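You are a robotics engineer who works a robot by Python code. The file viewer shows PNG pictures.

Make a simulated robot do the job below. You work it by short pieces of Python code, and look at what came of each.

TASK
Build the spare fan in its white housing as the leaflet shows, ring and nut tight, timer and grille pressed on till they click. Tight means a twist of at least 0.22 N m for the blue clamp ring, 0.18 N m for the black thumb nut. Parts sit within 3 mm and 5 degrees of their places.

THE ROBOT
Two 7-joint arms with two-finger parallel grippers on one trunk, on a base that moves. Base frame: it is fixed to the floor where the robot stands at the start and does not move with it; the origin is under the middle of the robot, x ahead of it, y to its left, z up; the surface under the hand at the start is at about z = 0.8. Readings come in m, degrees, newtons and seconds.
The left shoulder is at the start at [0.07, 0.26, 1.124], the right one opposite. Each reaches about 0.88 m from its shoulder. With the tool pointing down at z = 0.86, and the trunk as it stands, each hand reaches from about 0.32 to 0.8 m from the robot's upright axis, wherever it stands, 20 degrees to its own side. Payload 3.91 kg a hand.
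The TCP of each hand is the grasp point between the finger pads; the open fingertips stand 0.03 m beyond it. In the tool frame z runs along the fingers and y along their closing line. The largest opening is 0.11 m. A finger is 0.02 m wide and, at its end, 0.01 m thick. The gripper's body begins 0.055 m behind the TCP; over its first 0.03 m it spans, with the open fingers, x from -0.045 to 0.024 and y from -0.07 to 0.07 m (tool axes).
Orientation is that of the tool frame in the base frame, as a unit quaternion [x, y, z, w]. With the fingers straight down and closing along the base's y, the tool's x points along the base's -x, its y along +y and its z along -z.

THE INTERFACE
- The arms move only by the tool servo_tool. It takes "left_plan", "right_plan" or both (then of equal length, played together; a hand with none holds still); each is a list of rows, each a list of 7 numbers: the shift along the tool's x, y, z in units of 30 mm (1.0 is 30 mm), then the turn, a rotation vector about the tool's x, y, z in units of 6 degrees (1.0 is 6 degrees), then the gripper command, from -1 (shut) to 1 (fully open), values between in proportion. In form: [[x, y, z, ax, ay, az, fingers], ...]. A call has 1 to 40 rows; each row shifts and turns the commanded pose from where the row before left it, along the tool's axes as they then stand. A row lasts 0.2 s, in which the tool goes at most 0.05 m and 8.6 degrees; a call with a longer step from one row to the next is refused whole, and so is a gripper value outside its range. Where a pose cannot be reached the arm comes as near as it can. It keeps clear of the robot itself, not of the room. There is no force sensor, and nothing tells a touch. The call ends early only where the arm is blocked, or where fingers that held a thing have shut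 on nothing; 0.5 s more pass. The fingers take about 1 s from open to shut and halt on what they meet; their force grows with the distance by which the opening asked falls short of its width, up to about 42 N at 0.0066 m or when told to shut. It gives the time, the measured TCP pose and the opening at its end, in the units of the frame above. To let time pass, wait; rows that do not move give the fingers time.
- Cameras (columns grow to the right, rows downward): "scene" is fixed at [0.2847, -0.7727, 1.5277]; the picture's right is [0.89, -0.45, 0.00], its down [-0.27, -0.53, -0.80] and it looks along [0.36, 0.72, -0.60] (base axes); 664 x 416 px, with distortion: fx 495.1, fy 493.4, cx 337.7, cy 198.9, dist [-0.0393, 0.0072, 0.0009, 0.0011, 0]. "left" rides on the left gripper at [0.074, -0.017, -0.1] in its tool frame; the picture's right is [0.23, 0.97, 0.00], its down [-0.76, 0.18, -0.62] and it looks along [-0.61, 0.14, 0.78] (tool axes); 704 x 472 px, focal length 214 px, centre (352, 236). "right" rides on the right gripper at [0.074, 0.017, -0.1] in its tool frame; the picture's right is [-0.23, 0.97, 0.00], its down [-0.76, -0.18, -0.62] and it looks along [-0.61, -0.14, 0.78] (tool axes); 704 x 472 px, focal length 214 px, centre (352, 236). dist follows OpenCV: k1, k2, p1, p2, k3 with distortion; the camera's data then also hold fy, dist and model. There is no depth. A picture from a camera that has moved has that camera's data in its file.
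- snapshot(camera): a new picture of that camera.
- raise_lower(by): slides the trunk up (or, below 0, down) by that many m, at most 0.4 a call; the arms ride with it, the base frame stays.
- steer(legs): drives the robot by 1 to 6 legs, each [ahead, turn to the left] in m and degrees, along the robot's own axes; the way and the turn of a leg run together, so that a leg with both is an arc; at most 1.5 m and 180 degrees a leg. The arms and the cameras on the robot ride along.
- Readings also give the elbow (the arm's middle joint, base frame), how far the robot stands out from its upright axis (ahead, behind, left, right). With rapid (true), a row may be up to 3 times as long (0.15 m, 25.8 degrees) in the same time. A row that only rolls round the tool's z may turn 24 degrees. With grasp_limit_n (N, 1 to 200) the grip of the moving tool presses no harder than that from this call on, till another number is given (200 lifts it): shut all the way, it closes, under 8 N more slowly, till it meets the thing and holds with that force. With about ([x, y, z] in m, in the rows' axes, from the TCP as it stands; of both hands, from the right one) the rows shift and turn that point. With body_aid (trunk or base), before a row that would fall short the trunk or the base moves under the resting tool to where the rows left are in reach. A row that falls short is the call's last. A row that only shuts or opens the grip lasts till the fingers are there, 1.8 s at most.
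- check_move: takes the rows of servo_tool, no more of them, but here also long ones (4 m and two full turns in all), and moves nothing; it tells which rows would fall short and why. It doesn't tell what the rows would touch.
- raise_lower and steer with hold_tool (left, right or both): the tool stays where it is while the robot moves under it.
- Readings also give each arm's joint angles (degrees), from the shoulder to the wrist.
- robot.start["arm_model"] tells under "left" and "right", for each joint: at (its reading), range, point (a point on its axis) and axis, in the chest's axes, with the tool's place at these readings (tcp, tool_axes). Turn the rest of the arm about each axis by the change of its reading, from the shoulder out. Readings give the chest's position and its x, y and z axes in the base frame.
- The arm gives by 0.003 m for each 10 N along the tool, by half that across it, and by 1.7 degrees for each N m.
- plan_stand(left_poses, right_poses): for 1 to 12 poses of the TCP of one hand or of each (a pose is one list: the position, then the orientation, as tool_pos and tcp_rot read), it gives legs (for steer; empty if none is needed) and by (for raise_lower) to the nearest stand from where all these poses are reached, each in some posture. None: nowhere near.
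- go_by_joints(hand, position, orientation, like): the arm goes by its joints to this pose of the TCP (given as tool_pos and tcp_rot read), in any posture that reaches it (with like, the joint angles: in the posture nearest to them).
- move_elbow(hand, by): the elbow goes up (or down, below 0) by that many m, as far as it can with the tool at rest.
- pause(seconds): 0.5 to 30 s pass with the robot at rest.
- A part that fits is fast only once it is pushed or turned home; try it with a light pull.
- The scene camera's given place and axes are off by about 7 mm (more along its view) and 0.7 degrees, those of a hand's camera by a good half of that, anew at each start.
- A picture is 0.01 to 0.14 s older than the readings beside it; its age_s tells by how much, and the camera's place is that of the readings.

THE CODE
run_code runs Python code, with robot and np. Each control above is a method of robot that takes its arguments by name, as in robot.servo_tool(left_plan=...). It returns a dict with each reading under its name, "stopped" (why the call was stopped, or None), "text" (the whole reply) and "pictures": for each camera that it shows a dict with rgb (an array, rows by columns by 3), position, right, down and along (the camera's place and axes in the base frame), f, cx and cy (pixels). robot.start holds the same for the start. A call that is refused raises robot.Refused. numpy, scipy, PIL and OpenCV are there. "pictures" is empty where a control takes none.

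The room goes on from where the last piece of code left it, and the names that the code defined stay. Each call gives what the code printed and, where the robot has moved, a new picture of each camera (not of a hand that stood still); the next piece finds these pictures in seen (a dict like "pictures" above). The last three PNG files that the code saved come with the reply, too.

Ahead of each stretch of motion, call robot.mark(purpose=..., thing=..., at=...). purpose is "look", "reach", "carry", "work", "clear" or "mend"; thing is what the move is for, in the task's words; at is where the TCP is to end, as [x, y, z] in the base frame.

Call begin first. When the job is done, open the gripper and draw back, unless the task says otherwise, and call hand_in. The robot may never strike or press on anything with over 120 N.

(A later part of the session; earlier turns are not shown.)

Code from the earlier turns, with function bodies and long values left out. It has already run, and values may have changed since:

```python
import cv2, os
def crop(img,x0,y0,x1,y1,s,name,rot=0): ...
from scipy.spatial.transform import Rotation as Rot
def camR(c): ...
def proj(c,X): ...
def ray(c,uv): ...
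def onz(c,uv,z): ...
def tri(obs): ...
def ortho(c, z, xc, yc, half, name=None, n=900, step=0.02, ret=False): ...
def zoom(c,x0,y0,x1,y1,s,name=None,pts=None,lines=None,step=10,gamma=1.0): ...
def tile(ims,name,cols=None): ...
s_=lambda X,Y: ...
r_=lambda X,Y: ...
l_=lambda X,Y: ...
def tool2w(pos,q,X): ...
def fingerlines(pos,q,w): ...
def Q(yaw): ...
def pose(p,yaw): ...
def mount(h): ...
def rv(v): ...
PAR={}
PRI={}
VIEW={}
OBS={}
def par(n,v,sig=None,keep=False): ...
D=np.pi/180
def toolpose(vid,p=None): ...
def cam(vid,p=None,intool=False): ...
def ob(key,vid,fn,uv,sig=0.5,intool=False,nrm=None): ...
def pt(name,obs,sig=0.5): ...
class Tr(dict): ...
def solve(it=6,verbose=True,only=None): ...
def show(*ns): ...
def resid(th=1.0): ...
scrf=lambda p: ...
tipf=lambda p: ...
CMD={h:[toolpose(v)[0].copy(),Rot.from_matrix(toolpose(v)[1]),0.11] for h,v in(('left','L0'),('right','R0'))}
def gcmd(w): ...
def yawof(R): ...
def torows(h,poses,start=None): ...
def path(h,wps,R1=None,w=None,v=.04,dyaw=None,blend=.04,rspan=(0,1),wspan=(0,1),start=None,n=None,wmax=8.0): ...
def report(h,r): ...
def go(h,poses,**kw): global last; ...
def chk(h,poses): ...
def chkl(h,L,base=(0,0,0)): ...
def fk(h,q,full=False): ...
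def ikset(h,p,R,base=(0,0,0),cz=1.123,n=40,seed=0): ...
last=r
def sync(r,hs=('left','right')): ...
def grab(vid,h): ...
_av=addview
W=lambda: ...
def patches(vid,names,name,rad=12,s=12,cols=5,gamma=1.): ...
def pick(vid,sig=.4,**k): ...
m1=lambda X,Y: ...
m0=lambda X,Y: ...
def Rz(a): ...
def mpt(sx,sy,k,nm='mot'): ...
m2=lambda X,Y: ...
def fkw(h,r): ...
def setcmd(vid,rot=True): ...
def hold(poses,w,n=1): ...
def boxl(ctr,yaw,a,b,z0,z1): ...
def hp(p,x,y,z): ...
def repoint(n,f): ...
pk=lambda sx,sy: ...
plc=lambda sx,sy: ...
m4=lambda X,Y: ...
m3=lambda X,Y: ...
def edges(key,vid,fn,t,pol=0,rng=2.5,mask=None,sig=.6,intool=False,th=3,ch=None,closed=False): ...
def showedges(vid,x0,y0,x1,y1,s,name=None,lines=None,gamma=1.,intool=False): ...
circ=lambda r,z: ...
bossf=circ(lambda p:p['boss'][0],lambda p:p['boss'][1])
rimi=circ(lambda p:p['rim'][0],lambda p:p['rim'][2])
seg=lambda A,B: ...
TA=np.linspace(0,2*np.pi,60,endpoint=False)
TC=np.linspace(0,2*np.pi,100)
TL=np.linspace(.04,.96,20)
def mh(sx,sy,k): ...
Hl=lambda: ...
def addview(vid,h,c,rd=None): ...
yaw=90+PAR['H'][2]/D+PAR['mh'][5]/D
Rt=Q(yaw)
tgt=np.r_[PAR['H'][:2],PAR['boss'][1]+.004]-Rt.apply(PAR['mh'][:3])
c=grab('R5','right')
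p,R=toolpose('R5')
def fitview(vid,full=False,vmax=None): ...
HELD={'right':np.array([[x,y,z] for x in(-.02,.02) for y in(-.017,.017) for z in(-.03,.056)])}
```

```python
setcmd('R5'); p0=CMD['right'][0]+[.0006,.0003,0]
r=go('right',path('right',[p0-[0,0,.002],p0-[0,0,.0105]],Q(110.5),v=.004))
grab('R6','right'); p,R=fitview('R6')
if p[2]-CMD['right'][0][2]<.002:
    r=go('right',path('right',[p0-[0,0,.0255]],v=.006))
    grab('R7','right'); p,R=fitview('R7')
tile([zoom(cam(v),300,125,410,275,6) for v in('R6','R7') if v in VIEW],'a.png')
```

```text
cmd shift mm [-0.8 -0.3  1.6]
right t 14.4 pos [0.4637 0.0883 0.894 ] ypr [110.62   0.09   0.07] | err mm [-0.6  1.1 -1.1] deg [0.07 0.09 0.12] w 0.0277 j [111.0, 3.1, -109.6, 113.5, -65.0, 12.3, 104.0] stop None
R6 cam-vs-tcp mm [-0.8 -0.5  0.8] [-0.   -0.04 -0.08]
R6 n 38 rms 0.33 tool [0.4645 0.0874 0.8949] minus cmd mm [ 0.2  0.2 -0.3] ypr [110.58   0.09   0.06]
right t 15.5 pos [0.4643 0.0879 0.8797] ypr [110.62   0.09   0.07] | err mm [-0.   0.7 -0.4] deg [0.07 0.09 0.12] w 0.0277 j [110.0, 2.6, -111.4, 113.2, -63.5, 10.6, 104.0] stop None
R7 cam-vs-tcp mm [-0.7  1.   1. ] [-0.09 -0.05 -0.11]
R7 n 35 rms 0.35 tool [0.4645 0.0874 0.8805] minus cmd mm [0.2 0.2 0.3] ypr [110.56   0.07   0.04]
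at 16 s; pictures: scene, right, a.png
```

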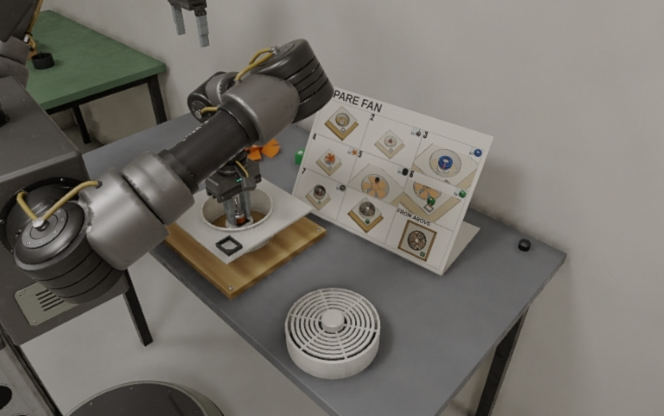

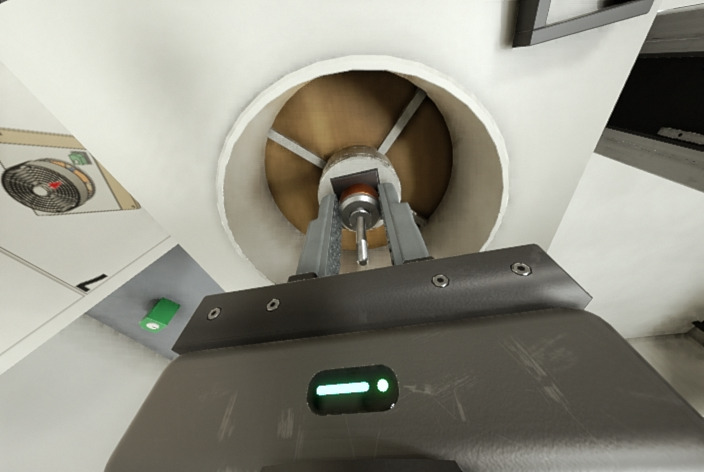

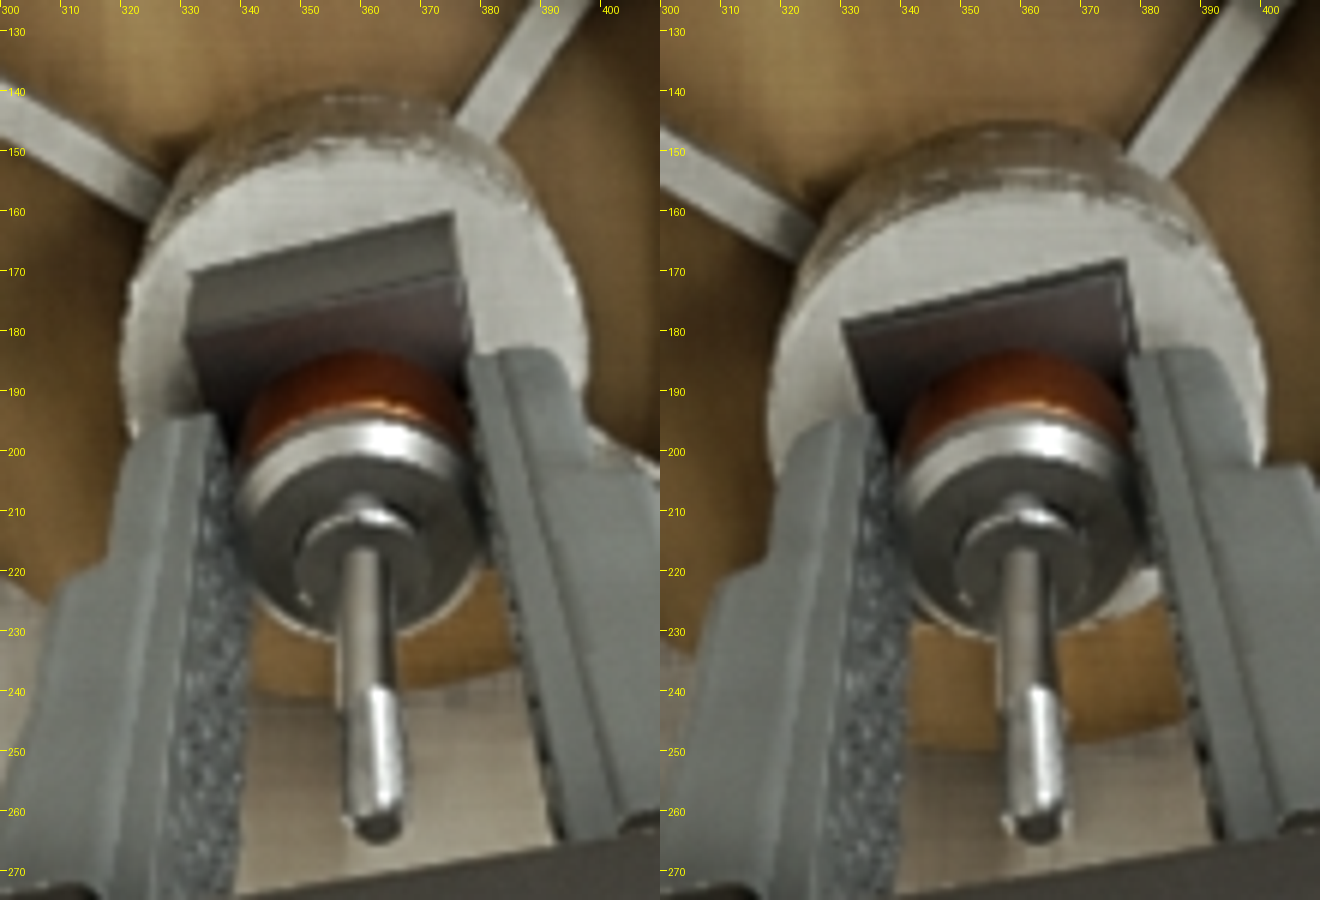

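```python
robot.mark(purpose='work',thing='motor',at=[.4643,.0873,.878])
r=go('right',path('right',[p0-[0,0,.028]],v=.003))
grab('R8','right'); p,R=fitview('R8')
tile([zoom(cam(v),300,125,410,275,6) for v in('R7','R8') if v in VIEW],'a.png')
# ring model
par('ring',[.362,.345]); par('ringd',[.037,.018,.026,.034,.016],.01)
def cyl(nm,dn,i,j): return lambda p,t:np.stack([p[nm][0]+p[dn][i]*np.cos(t),p[nm][1]+p[dn][i]*np.sin(t),p['ztab'][0]+(0 if j is None else p[dn][j])+0*t],-1)
RL=lambda:[cyl('ring','ringd',*a)(PAR,TC) for a in[(0,None),(0,1),(2,1),(2,3),(4,3)]]
tile([zoom(cam('S0'),150,160,200,205,11,lines=RL()),zoom(cam('L1'),300,0,360,40,10,lines=RL()),zoom(cam('L0'),372,0,432,40,10,lines=RL())],'b.png')
```

```text
right t 16.2 pos [0.4647 0.0875 0.879 ] ypr [110.62   0.09   0.07] | err mm [0.4 0.3 1.4] deg [0.07 0.09 0.12] w 0.0277 j [109.7, 2.6, -111.5, 113.2, -63.5, 10.3, 104.0] stop None
R8 cam-vs-tcp mm [-2.   1.5 -0.4] [ 0.05  0.05 -0.11]
R8 n 35 rms 0.38 tool [0.4644 0.0871 0.8783] minus cmd mm [ 0.1 -0.1  0.6] ypr [110.56   0.11   0.11]
at 16 s; pictures: scene, a.png, b.png
```

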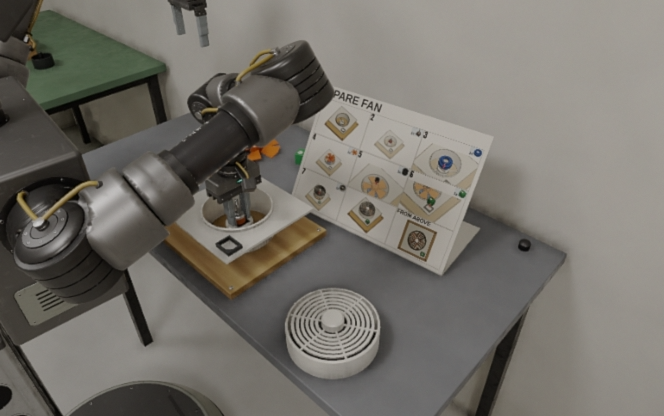

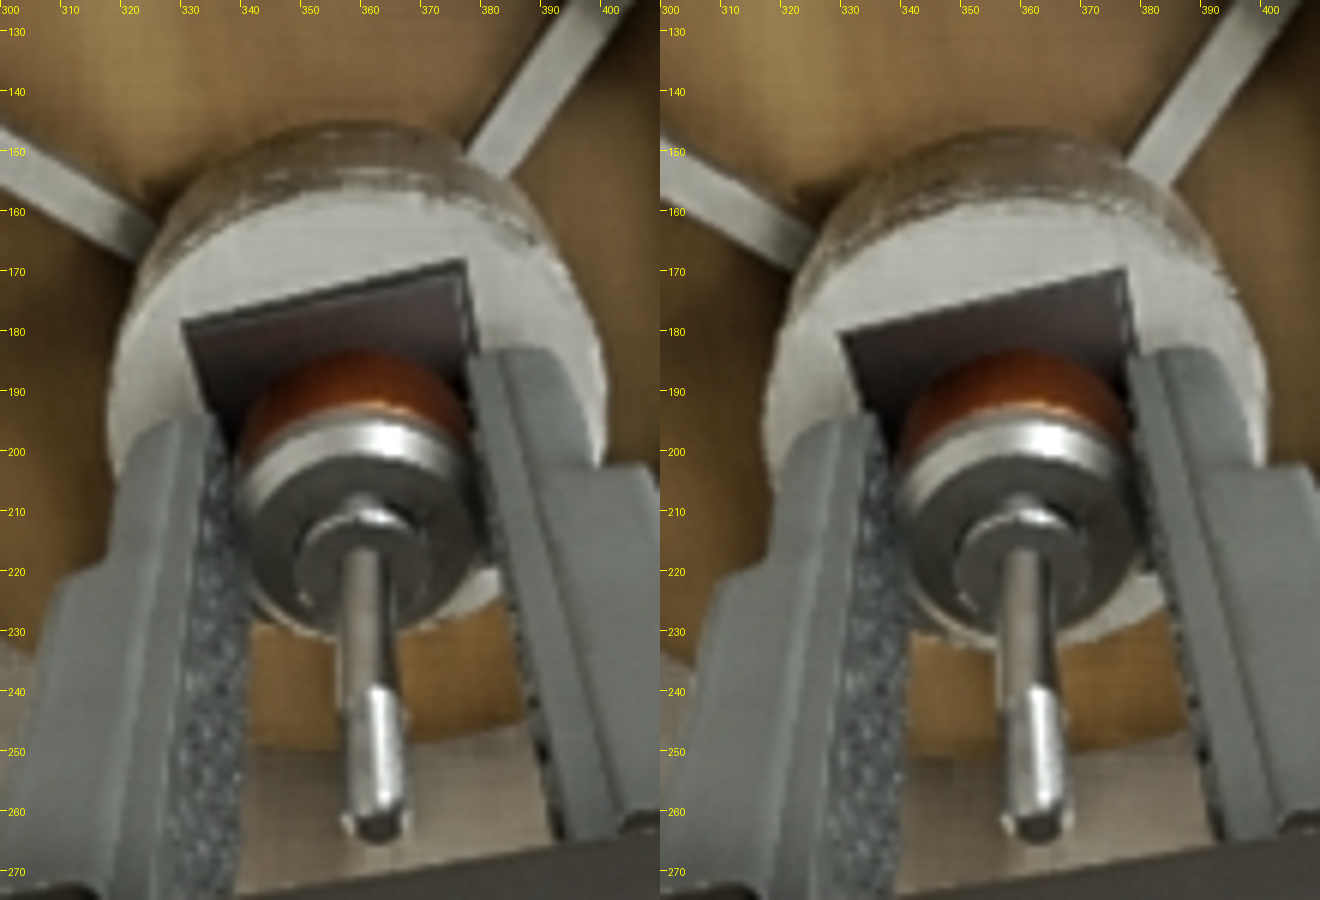

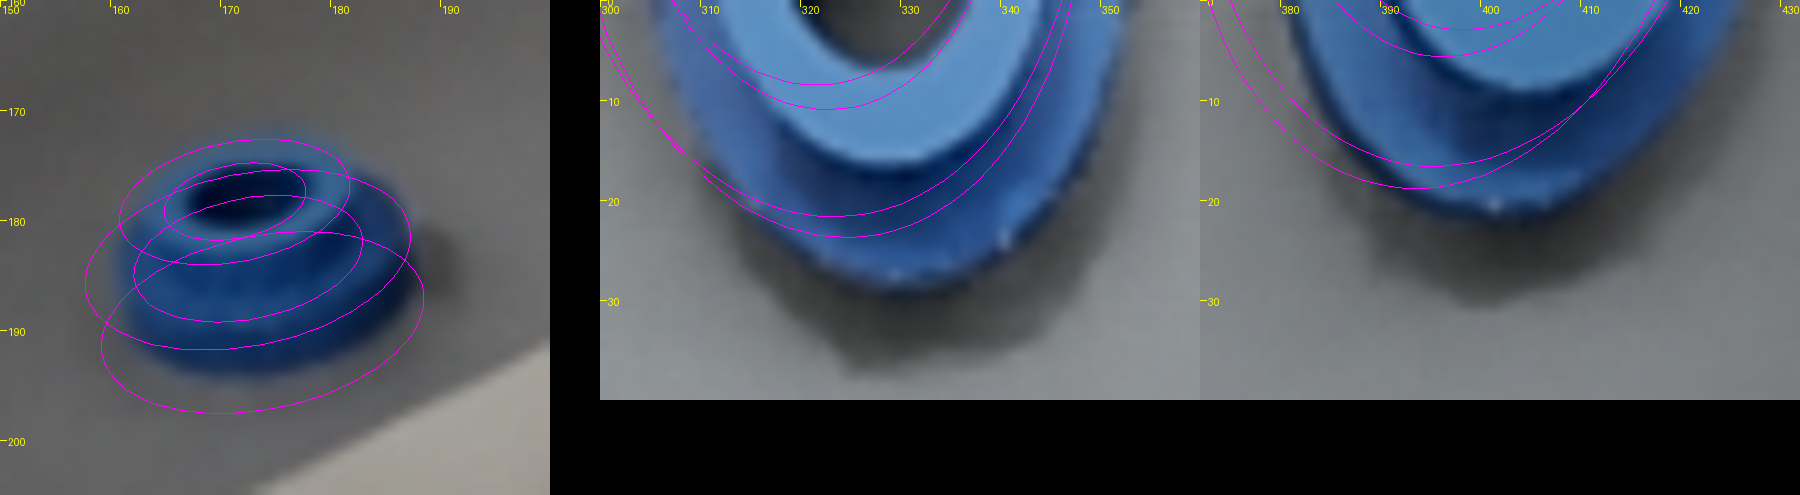

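```python
PAR['ring'][:]=[.367,.352]; PAR['ringd'][:]=[.034,.017,.023,.034,.0145]
def pad(ps,n): return ps+[ps[-1]]*(n-len(ps))
def go2(pl,pr,**kw):
    global last
    n=max(len(pl),len(pr)); pl,pr=pad(pl,n),pad(pr,n)
    r=robot.servo_tool(left_plan=torows('left',pl),right_plan=torows('right',pr),**kw); last=r
    for h,ps in(('left',pl),('right',pr)): CMD[h]=[np.array(ps[-1][0]),ps[-1][1],ps[-1][2]]; report(h,r)
    if r['stopped']: print(r['text'])
    return r
CMD['left'][0]=toolpose('L1')[0].copy(); CMD['left'][1]=Rot.from_matrix(toolpose('L1')[1])
pr=path('right',[CMD['right'][0]+[0,0,.15],[.60,-.25,1.13]],Q(50),rspan=(.3,1),blend=.06)
pl=path('left',[[.367,.352,.98],[.367,.352,.90]],Q(-20),.075,rspan=(0,.9))
chk('right',pr);chk('left',pl)
chkl('left',[([.367,.352,.98],-20),([.367,.352,.85],-20),([.367,.352,1.0],-20),([.464,.089,1.0],-20),([.464,.089,.89],-20),([.464,.089,.89],-120),([.464,.089,.89],-220),([.464,.089,.89],-320),([.464,.089,.89],-340)])
tile([zoom(cam('S0'),150,160,200,205,11,lines=RL()),zoom(cam('L1'),300,0,360,40,10,lines=RL()),zoom(cam('L0'),372,0,432,40,10,lines=RL())],'b.png')
```

```text
15 rows: every row is in reach
10 rows: every row is in reach
left (0, 0, 0) left hand would fall short: row 4, 5, 6, 7, 8, 9 (row 4: the arm would meet the other arm; short by 0.094 m and 0.0 degrees; the last pose is in reach with the trunk moved by -0.4 m; with body_aid the robot looks for a place from which the rows are in reach)
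at 16 s; pictures: scene, b.png
```

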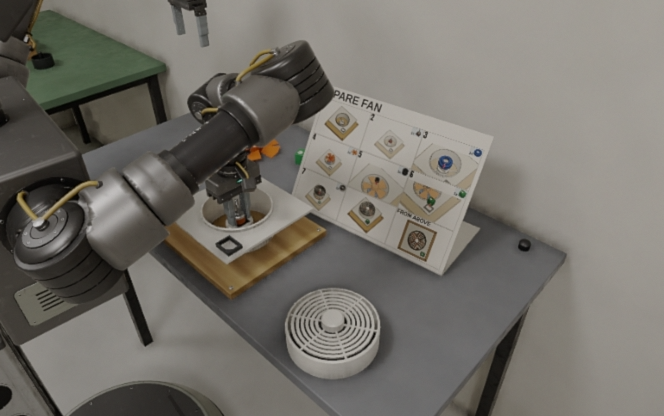

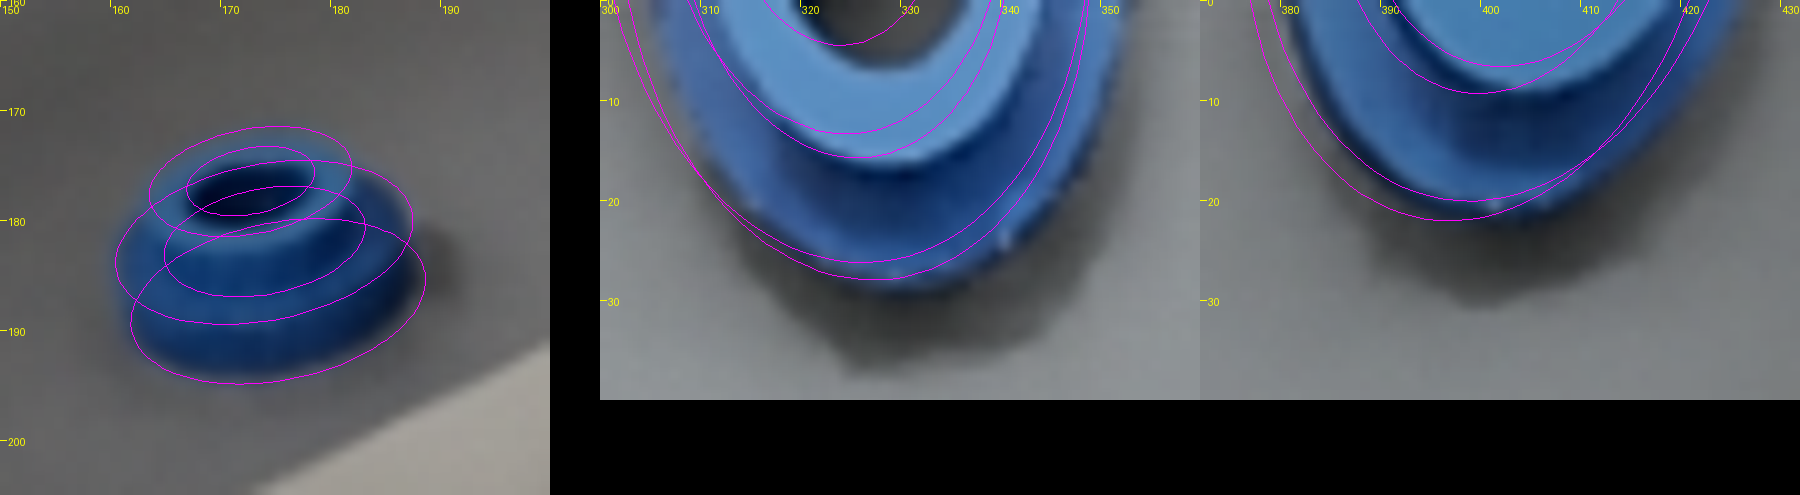

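```python
robot.mark(purpose='clear',thing='motor',at=[.60,-.25,1.13])
r=go('right',[(CMD['right'][0],CMD['right'][1],.05)])
grab('R9','right'); fitview('R9')
pr=path('right',[CMD['right'][0]+[0,0,.15],[.60,-.25,1.13]],Q(50),rspan=(.3,1),blend=.06)
r=go('right',pr); HELD['right']=None
robot.mark(purpose='reach',thing='blue clamp ring',at=[.367,.357,.85])
pl=path('left',[[.367,.357,.98],[.367,.357,.90]],Q(-20),.08,rspan=(0,.9))
r=go('left',pl)
grab('L2','left'); grab('R10','right'); grab('S1','scene')
PAR['ring'][:]=[.367,.357]
tile([zoom(cam(v),300,125,410,275,6) for v in('R8','R9')],'a.png')
tile([zoom(cam('L2'),285,125,395,235,7,gamma=.7),zoom(cam('L2'),285,125,395,235,7,lines=RL())],'b.png')
```

```text
right t 17.0 pos [0.4648 0.0877 0.8788] ypr [110.62  -0.31  -0.36] | err mm [0.5 0.5 1.2] deg [-0.36 -0.31  0.12] w 0.0496 j [109.8, 2.2, -111.6, 113.2, -63.7, 10.1, 104.3] stop None
R9 cam-vs-tcp mm [-0.9  1.  -0.6] [ 0.18 -0.09 -0.15]
R9 n 34 rms 0.34 tool [0.4644 0.0873 0.8779] minus cmd mm [0.1 0.  0.3] ypr [110.54  -0.35  -0.25]
right t 20.7 pos [ 0.5985 -0.2492  1.1329] ypr [50.05 -0.3  -0.11] | err mm [-1.5  0.8  2.9] deg [-0.11 -0.3   0.05] w 0.0496 j [153.1, 39.2, -139.3, 102.0, -80.5, 42.8, 100.8] stop None
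left t 23.0 pos [0.366  0.3567 0.9003] ypr [-19.92  -0.02   0.11] | err mm [-1.  -0.3  0.3] deg [ 0.11 -0.02  0.08] w 0.0801 j [120.8, 35.8, -125.6, 134.8, -61.6, 6.6, 147.7] stop None
L2 cam-vs-tcp mm [ 1.3  0.1 -1.8] [ 0.07 -0.02  0.14]
R10 cam-vs-tcp mm [-1.5  1.4 -0.5] [-0.19 -0.02 -0.15]
at 23 s; pictures: scene, right, left, a.png, b.png
```

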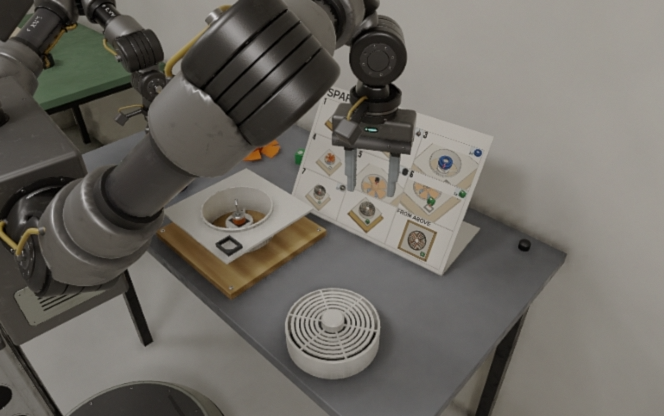

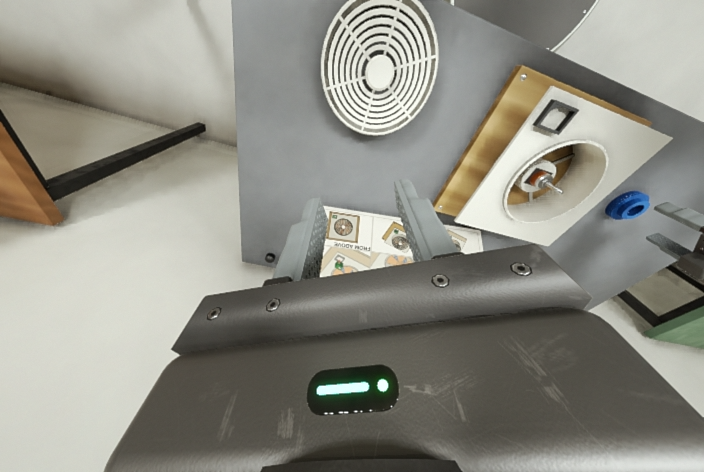

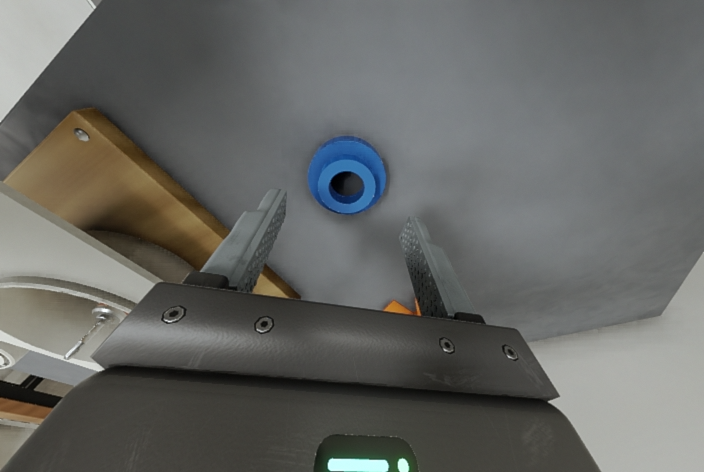

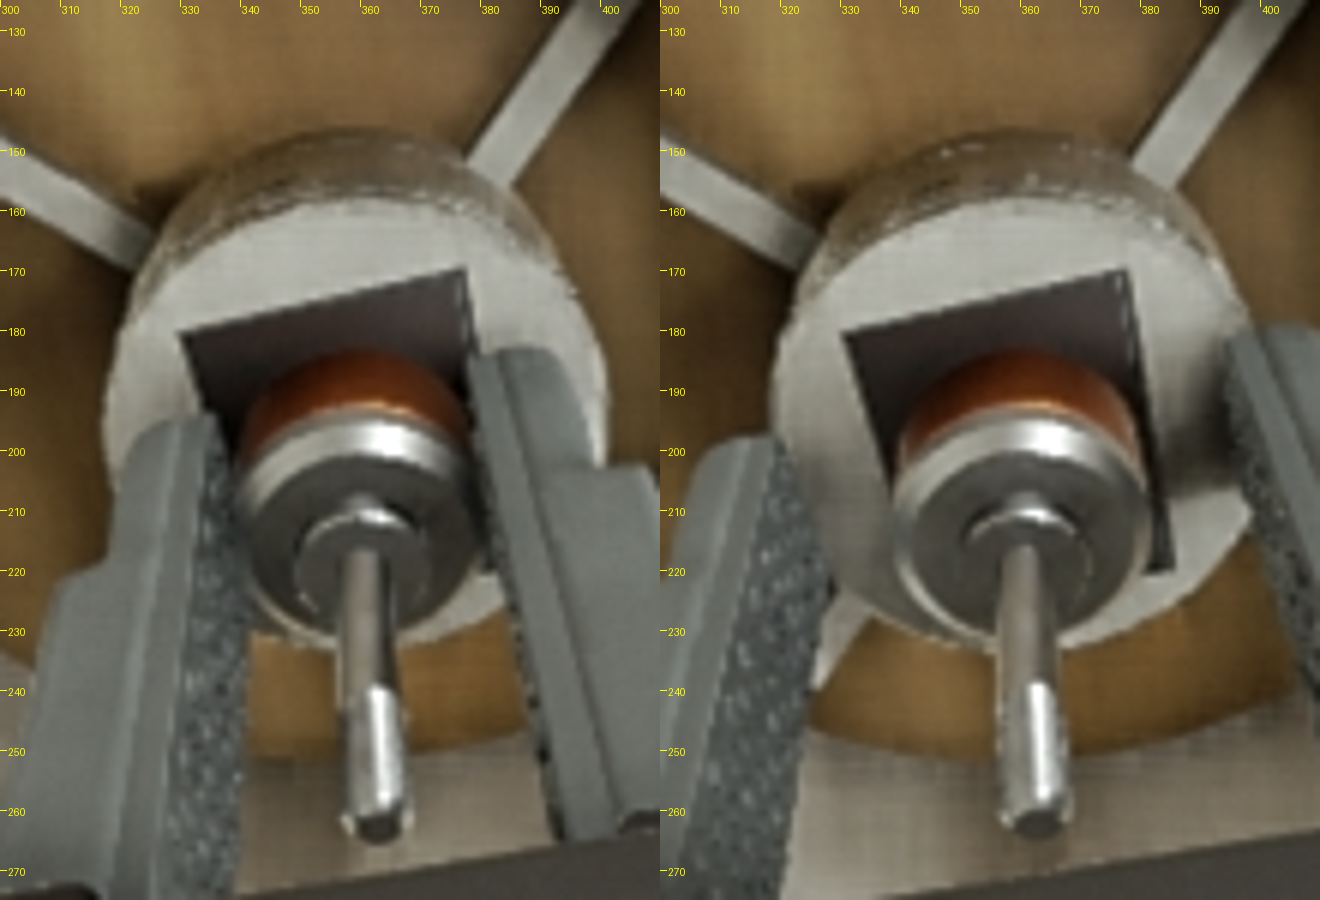

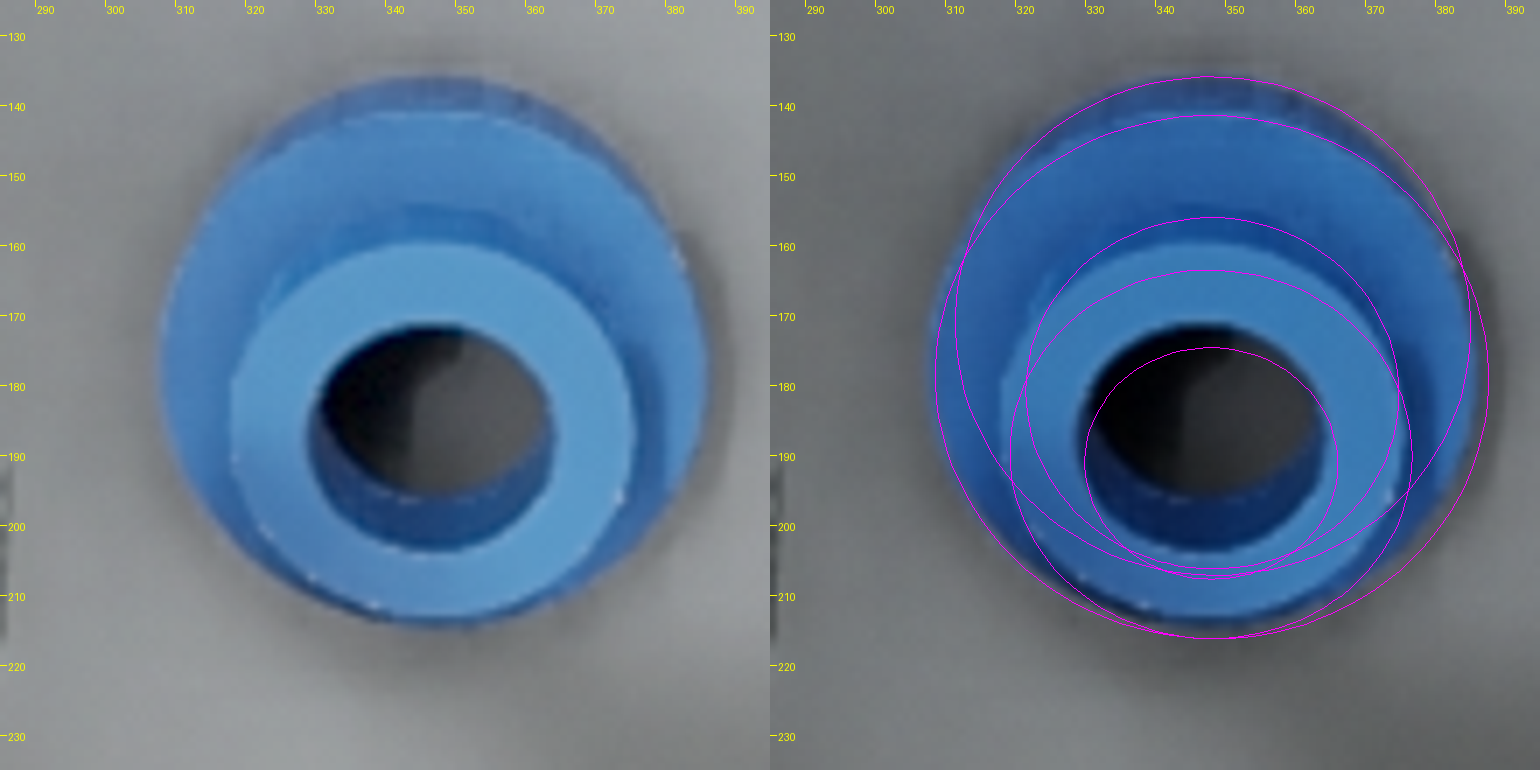

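```python
X=pk(-1,-1)(PAR); zs=np.linspace(.81,.845,71); e=[np.linalg.norm(proj(cam('L0'),[X[0],X[1],z])-l_(258,29)) for z in zs]; print('pocket floor',zs[np.argmin(e)],min(e),'motor bottom',toolpose('R8')[0][2]-PAR['mh'][2])
def shift(a,b,box):
    x0,y0,x1,y1=box; A=VIEW[a]['c']['rgb'][y0:y1,x0:x1].mean(2).astype(np.float32); B=VIEW[b]['c']['rgb'][y0:y1,x0:x1].mean(2).astype(np.float32)
    M=np.eye(2,3,dtype=np.float32); cc,M=cv2.findTransformECC(A,B,M,cv2.MOTION_TRANSLATION,(3,100,1e-6)); return np.round(M[:,2],2)
for box in[(0,130,140,230),(130,290,190,340),(510,0,650,60),(335,150,385,175),(352,215,372,268)]: print(box,shift('R8','R9',box))
PAR['ring'][:]=[.3665,.3557]; PAR['ringd'][:]=[.034,.017,.023,.028,.0145]
for it in range(2):
  for v in('L2','L1','S0','R10'):
    print(v,edges('rhole',v,cyl('ring','ringd',4,3),TA[::2],pol=-1,ch=[0,.5,.5],rng=2.5),end=' ')
  edges('rskirt','L2',cyl('ring','ringd',0,1),TA,pol=1,ch=[-1,0,1],mask=lambda u,v:(v>160)&(v<205),rng=2.5)
  edges('rbase','L2',cyl('ring','ringd',0,None),TA,pol=1,ch=[-1,0,1],mask=lambda u,v:(v<150),rng=2.5)
  edges('rskirt2','L2',cyl('ring','ringd',0,1),TA,pol=1,ch=[0,0,1],mask=lambda u,v:(v<146),rng=2.5)
  edges('rneck','L2',cyl('ring','ringd',2,3),TA,pol=1,ch=[0,1,0],rng=2.5,th=4)
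  edges('rneck0','L2',cyl('ring','ringd',2,1),TA,pol=-1,ch=[1,0,0],rng=2.5,mask=lambda u,v:(v<158))
  solve(3,only=['ring','ringd'])
tile([showedges('L2',285,125,395,235,7,lines=RL()),showedges('R10',595,180,660,235,10,lines=RL())],'b.png')
zoom(cam('R10'),420,50,690,260,5,'a.png',lines=Hl())
zoom(cam('L2'),0,90,310,380,4,'c.png',lines=Hl(),pts=[np.r_[PAR['H'][:2],.9033]])
show('ring','ringd')
```

```text
pocket floor 0.8220000000000001 0.28146558648128595 motor bottom 0.8227225155704743
(0, 130, 140, 230) [ 2.46 -0.77]
(130, 290, 190, 340) [ 0.55 -0.41]
(510, 0, 650, 60) [ 1.1  -0.88]
(335, 150, 385, 175) [ 0.62 -0.12]
(352, 215, 372, 268) [-0.22 -0.47]
L2 30 L1 7 S0 30 R10 30 chi 0.4528599715962868 216
L2 30 L1 7 S0 30 R10 30 chi 0.44920711256040635 216
ring [0.3665 0.3559] +- [0.0001 0.0001]
ringd [0.0337 0.0153 0.0237 0.0285 0.0144] +- [0.0001 0.0004 0.0001 0.0002 0.0001]
at 23 s; pictures: b.png, a.png, c.png
```

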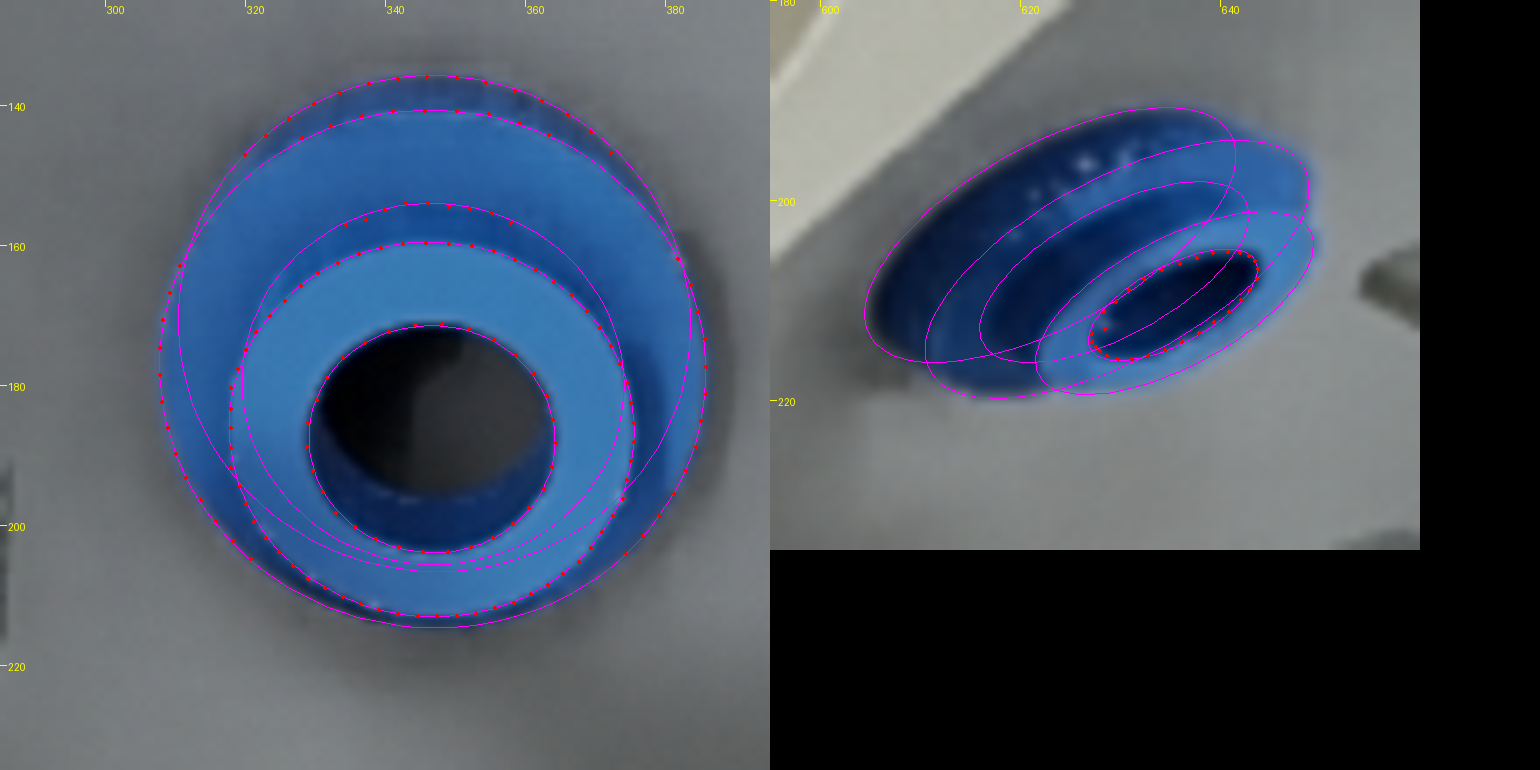

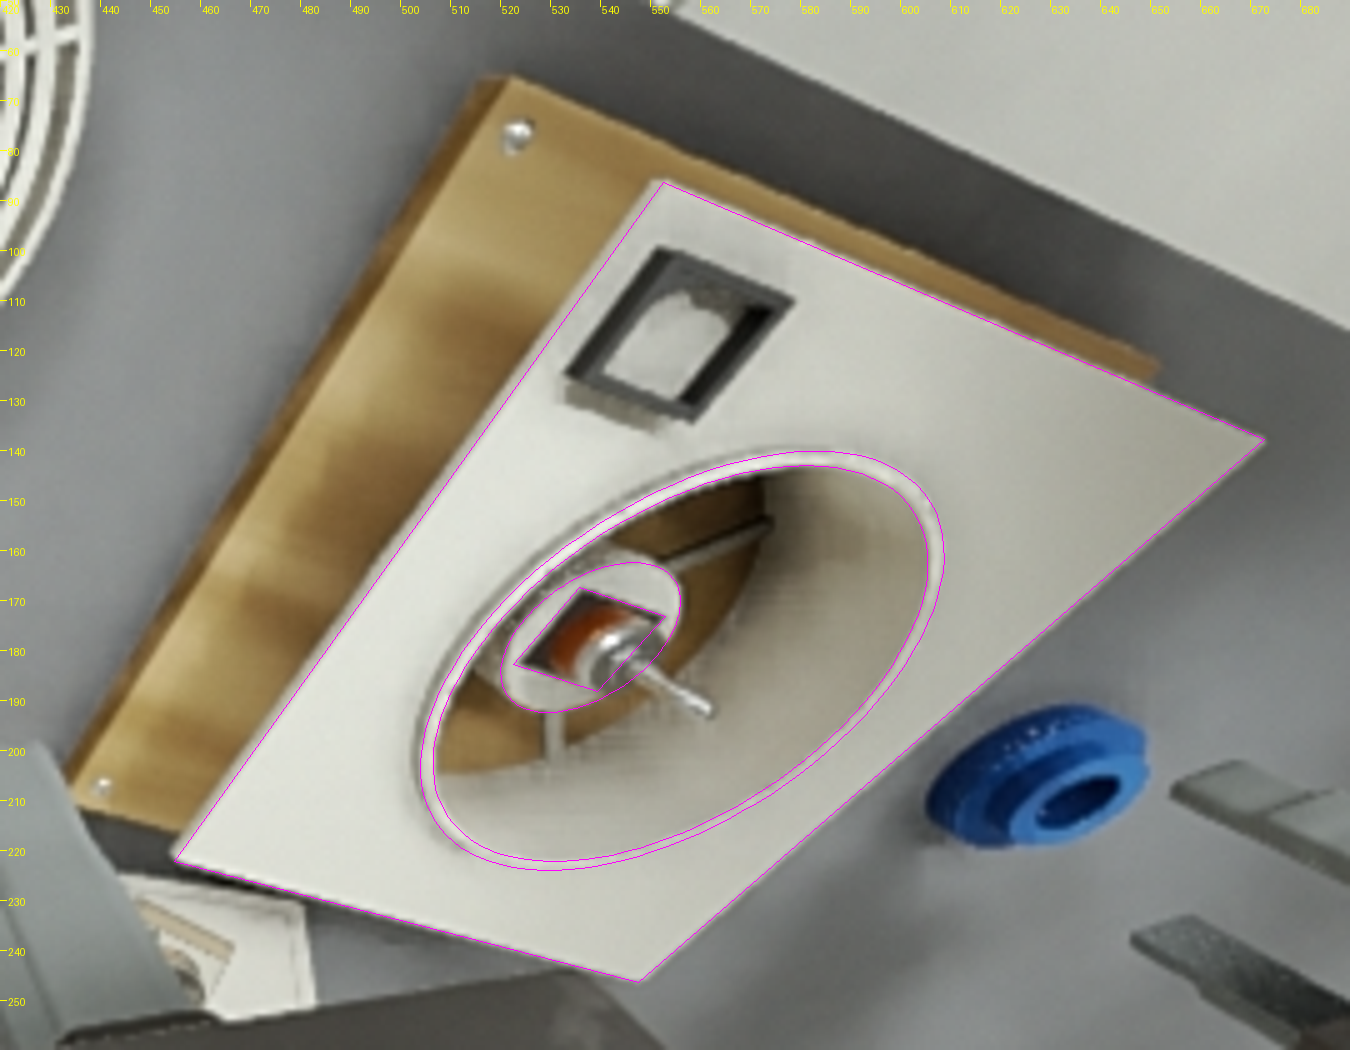

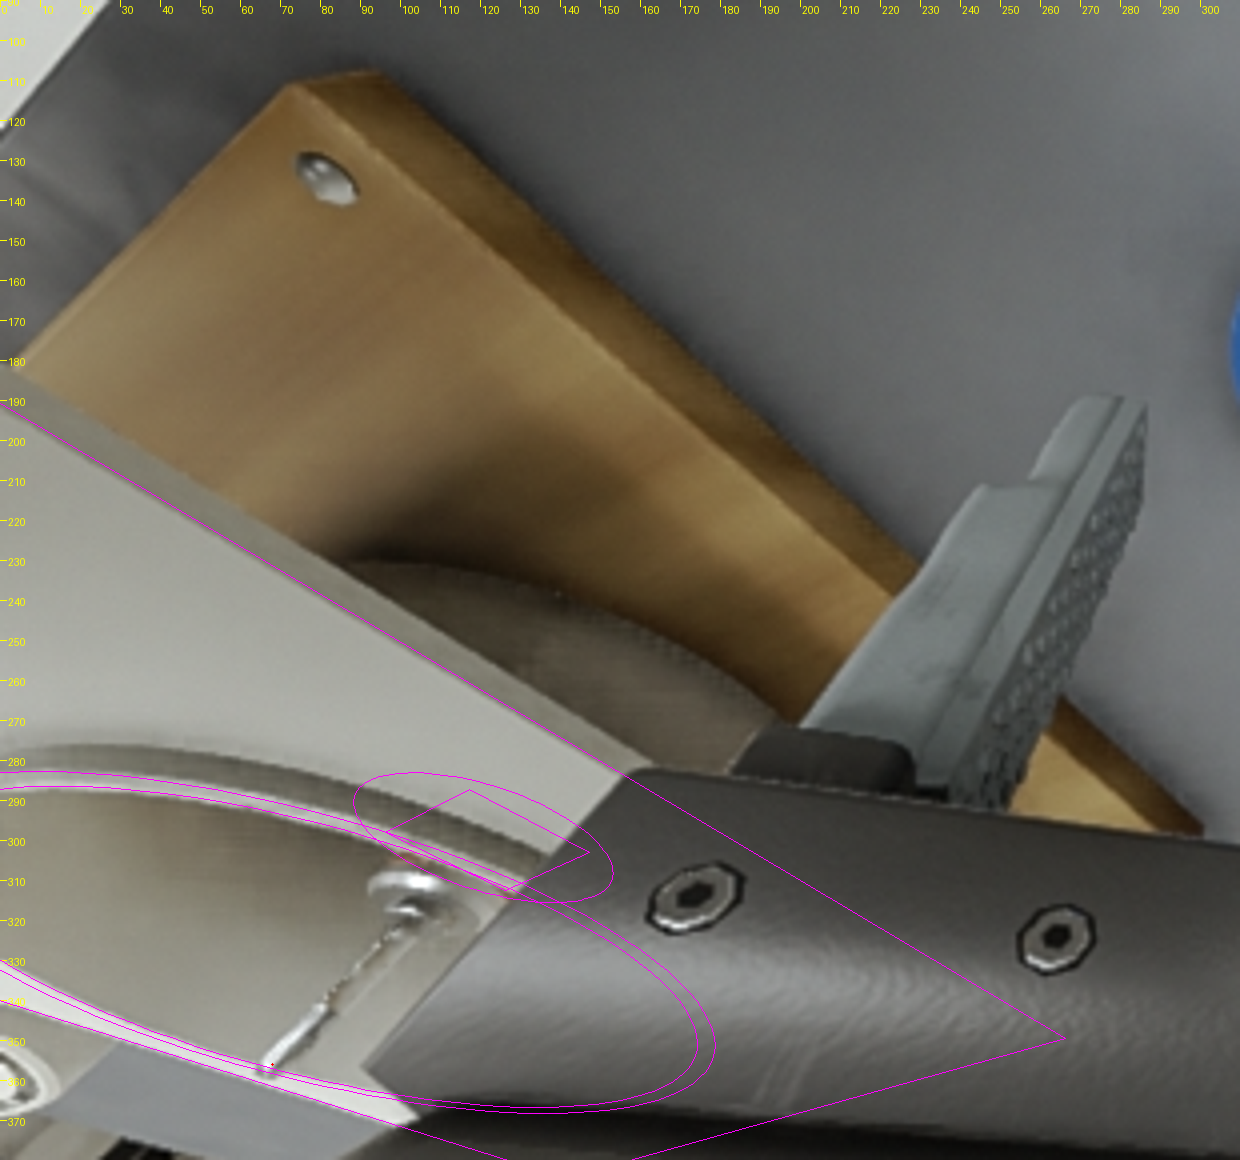

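```python
q10=lambda X,Y:(420+X/5,50+Y/5)
ob('plateNR','R10',plc(-1,-1),q10(662,178),.5);ob('plateNL','R10',plc(-1,1),q10(1266,439),.5);ob('plateFL','R10',plc(1,1),q10(639,982),.5);ob('plateFR','R10',plc(1,-1),q10(175,861),.5)
pt('screwFR',{'R10':q10(103,787)}); pt('screwNR',{'R10':q10(518,136),'S0':s_(486,947)}); pt('screwNL',{'L2':(327/4,90+178/4),'S0':s_(71,607)},.8)
par('shaft',[.4637,.0888,.903]); pt('shaft',{'R10':q10(709,711),'L2':(266/4,90+1070/4),'R9':(300+(1035-660)/6,125+822/6)},.5)
edges('rim','R10',rimi,TA,pol=-1,rng=1.5,th=6); edges('pl4','L2',seg(plc(-1,1),plc(1,1)),np.linspace(0,.5,20),mask=lambda u,v:(u<145),rng=2)
solve(); resid(.6); show('m_left','m_right','v_L2','ring','ringd','shaft','H','ztab')
setcmd('L2'); zt=PAR['ztab'][0]
g=np.r_[PAR['ring'],zt+.0175+.03]
r=go('left',hold(path('left',[g+[0,0,.025],g],Q(-20),.064,v=.02),0),grasp_limit_n=20)
c=grab('L3','left')
zoom(c,280,145,405,260,8,'a.png',lines=RL())
```

```text
chi 0.48930018983292717 913
('plateNR', 'S0') [-0.8 -0.6]
('plateNR', 'R10') [0.9 0.8]
('screwNL', 'S0') [ 1.1 -0.3]
m_left [ 0.0025 -0.0072  0.0047  0.0077  0.0044  0.0012] +- [0.0002 0.0004 0.0007 0.0017 0.0012 0.0009]
m_right [-0.0053  0.002  -0.0008 -0.0007  0.0025  0.0018] +- [0.0002 0.0004 0.0007 0.0012 0.0009 0.0008]
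v_L2 [-0.0001  0.0008 -0.0002 -0.0002  0.0003  0.0002] +- [0.0006 0.0006 0.0005 0.0013 0.0013 0.0012]
ring [0.3661 0.3567] +- [0.0005 0.0006]
ringd [0.0338 0.0147 0.0237 0.028  0.0144] +- [0.0002 0.0007 0.0001 0.0006 0.0001]
shaft [0.4636 0.0893 0.9047] +- [0.0004 0.0007 0.0009]
H [0.4634 0.0889 0.3614] +- [0.0003 0.0004 0.0013]
ztab [0.8002] +- [0.0009]
cmd shift mm [-0.4  0.5 -0.8]
left t 25.7 pos [0.3675 0.3561 0.8491] ypr [-20.17  -0.11  -0.02] | err mm [ 1.4 -0.6  1.4] deg [-0.02 -0.11 -0.17] w 0.0468 j [110.9, 36.1, -123.8, 132.7, -63.2, -1.4, 145.9] stop None
L3 cam-vs-tcp mm [ 0.8 -1.8  0.2] [-0.02 -0.03  0.1 ]
at 26 s; pictures: scene, left, a.png
```

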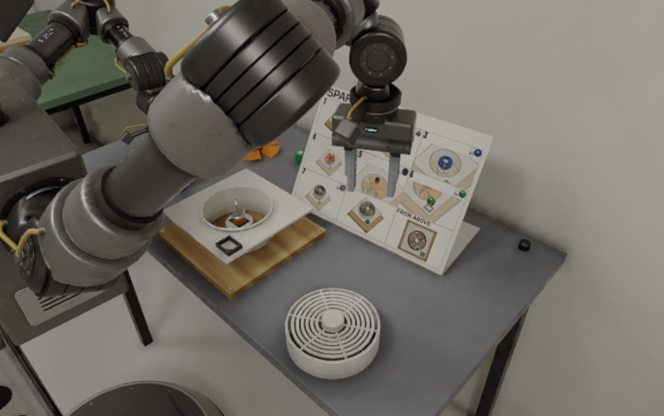

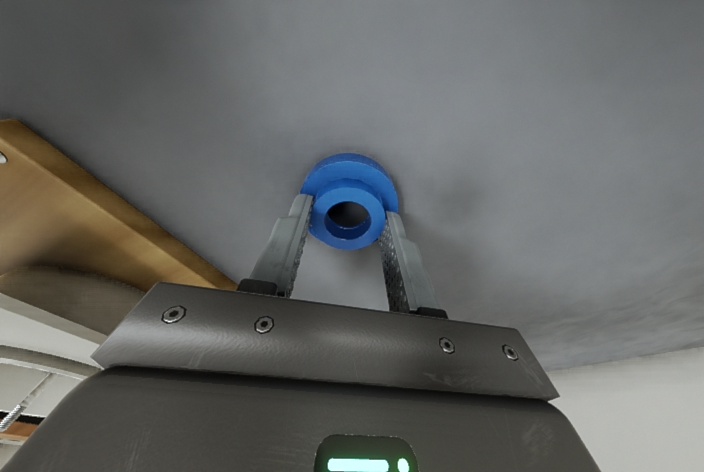

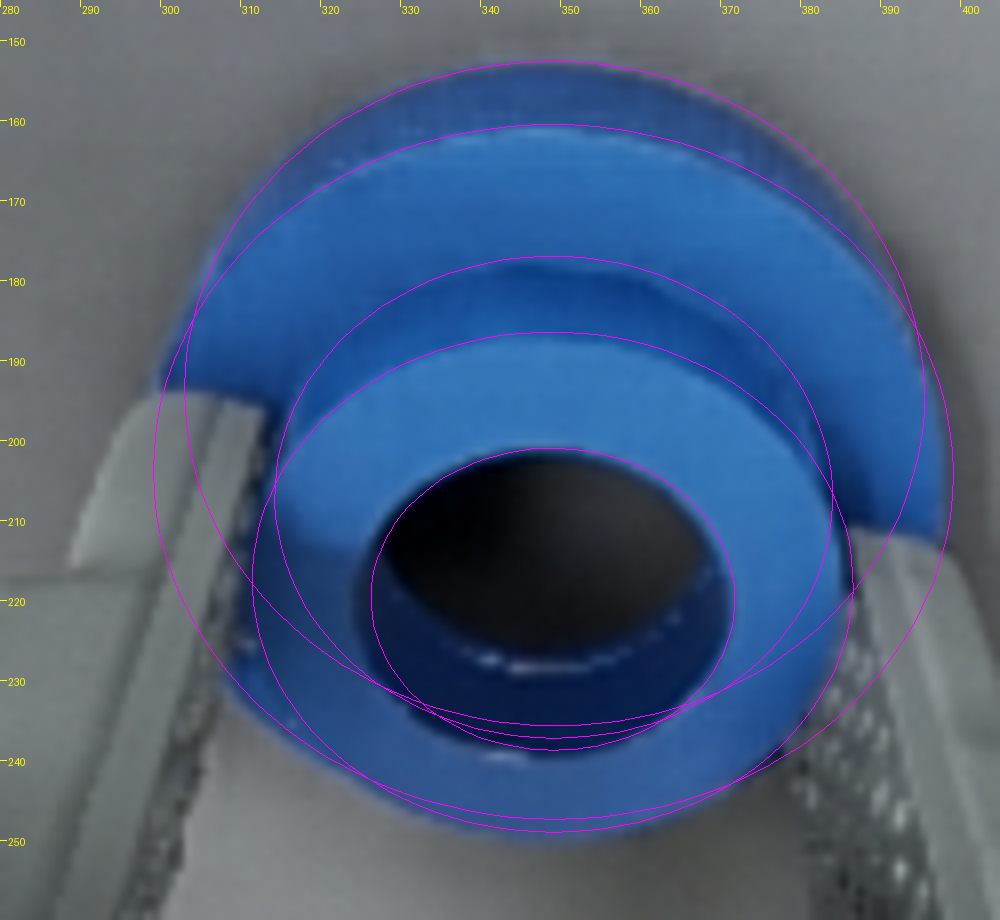

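```python
Hc=PAR['H'][:2].copy()
chkl('left',[([.367,.357,.99],-20),([*Hc,.99],-20),([*Hc,.89],-20),([*Hc,.89],-120),([*Hc,.89],-220),([*Hc,.89],-320),([*Hc,.89],-340)])
ps=path('left',[[g[0],g[1],.985],[*Hc,.985],[*Hc,.908]],Q(-20),blend=.05,v=.035); 
t=robot.check_move(left_plan=torows('left',ps))['text']; print(t)
if 'every row' in t:
    robot.mark(purpose='carry',thing='blue clamp ring',at=[*map(float,Hc),.885])
    r=go('left',ps)
    HELD['left']=np.array([[a*np.cos(t),a*np.sin(t),z] for t in TA for a,z in((.036,.048),(.036,.032),(.026,.018),(.006,-.03))])
    c=grab('L4','left'); fitview('L4'); grab('R11','right')
    showedges('L4',200,40,500,310,4,'a.png',lines=Hl()); zoom(cam('R11'),490,120,690,260,6,'b.png')
```

```text
left (0, 0, 0) every row is in reach
every row is in reach
left t 29.2 pos [0.4635 0.0884 0.9096] ypr [-20.39  -0.21  -0.15] | err mm [ 0.1 -0.5  1.6] deg [-0.15 -0.21 -0.39] w 0.0468 j [115.5, -6.2, -111.5, 105.5, -59.9, 18.0, 166.3] stop None
L4 cam-vs-tcp mm [ 1.5 -1.7 -2.4] [0.12 0.14 0.24]
L4 n 43 rms 0.31 tool [0.4639 0.0884 0.9093] minus cmd mm [ 0.4 -0.5  1.3] ypr [-20.28  -0.15  -0.11]
R11 cam-vs-tcp mm [0.5 0.8 0.5] [-0.12  0.05 -0.13]
at 29 s; pictures: scene, left, a.png, b.png
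```

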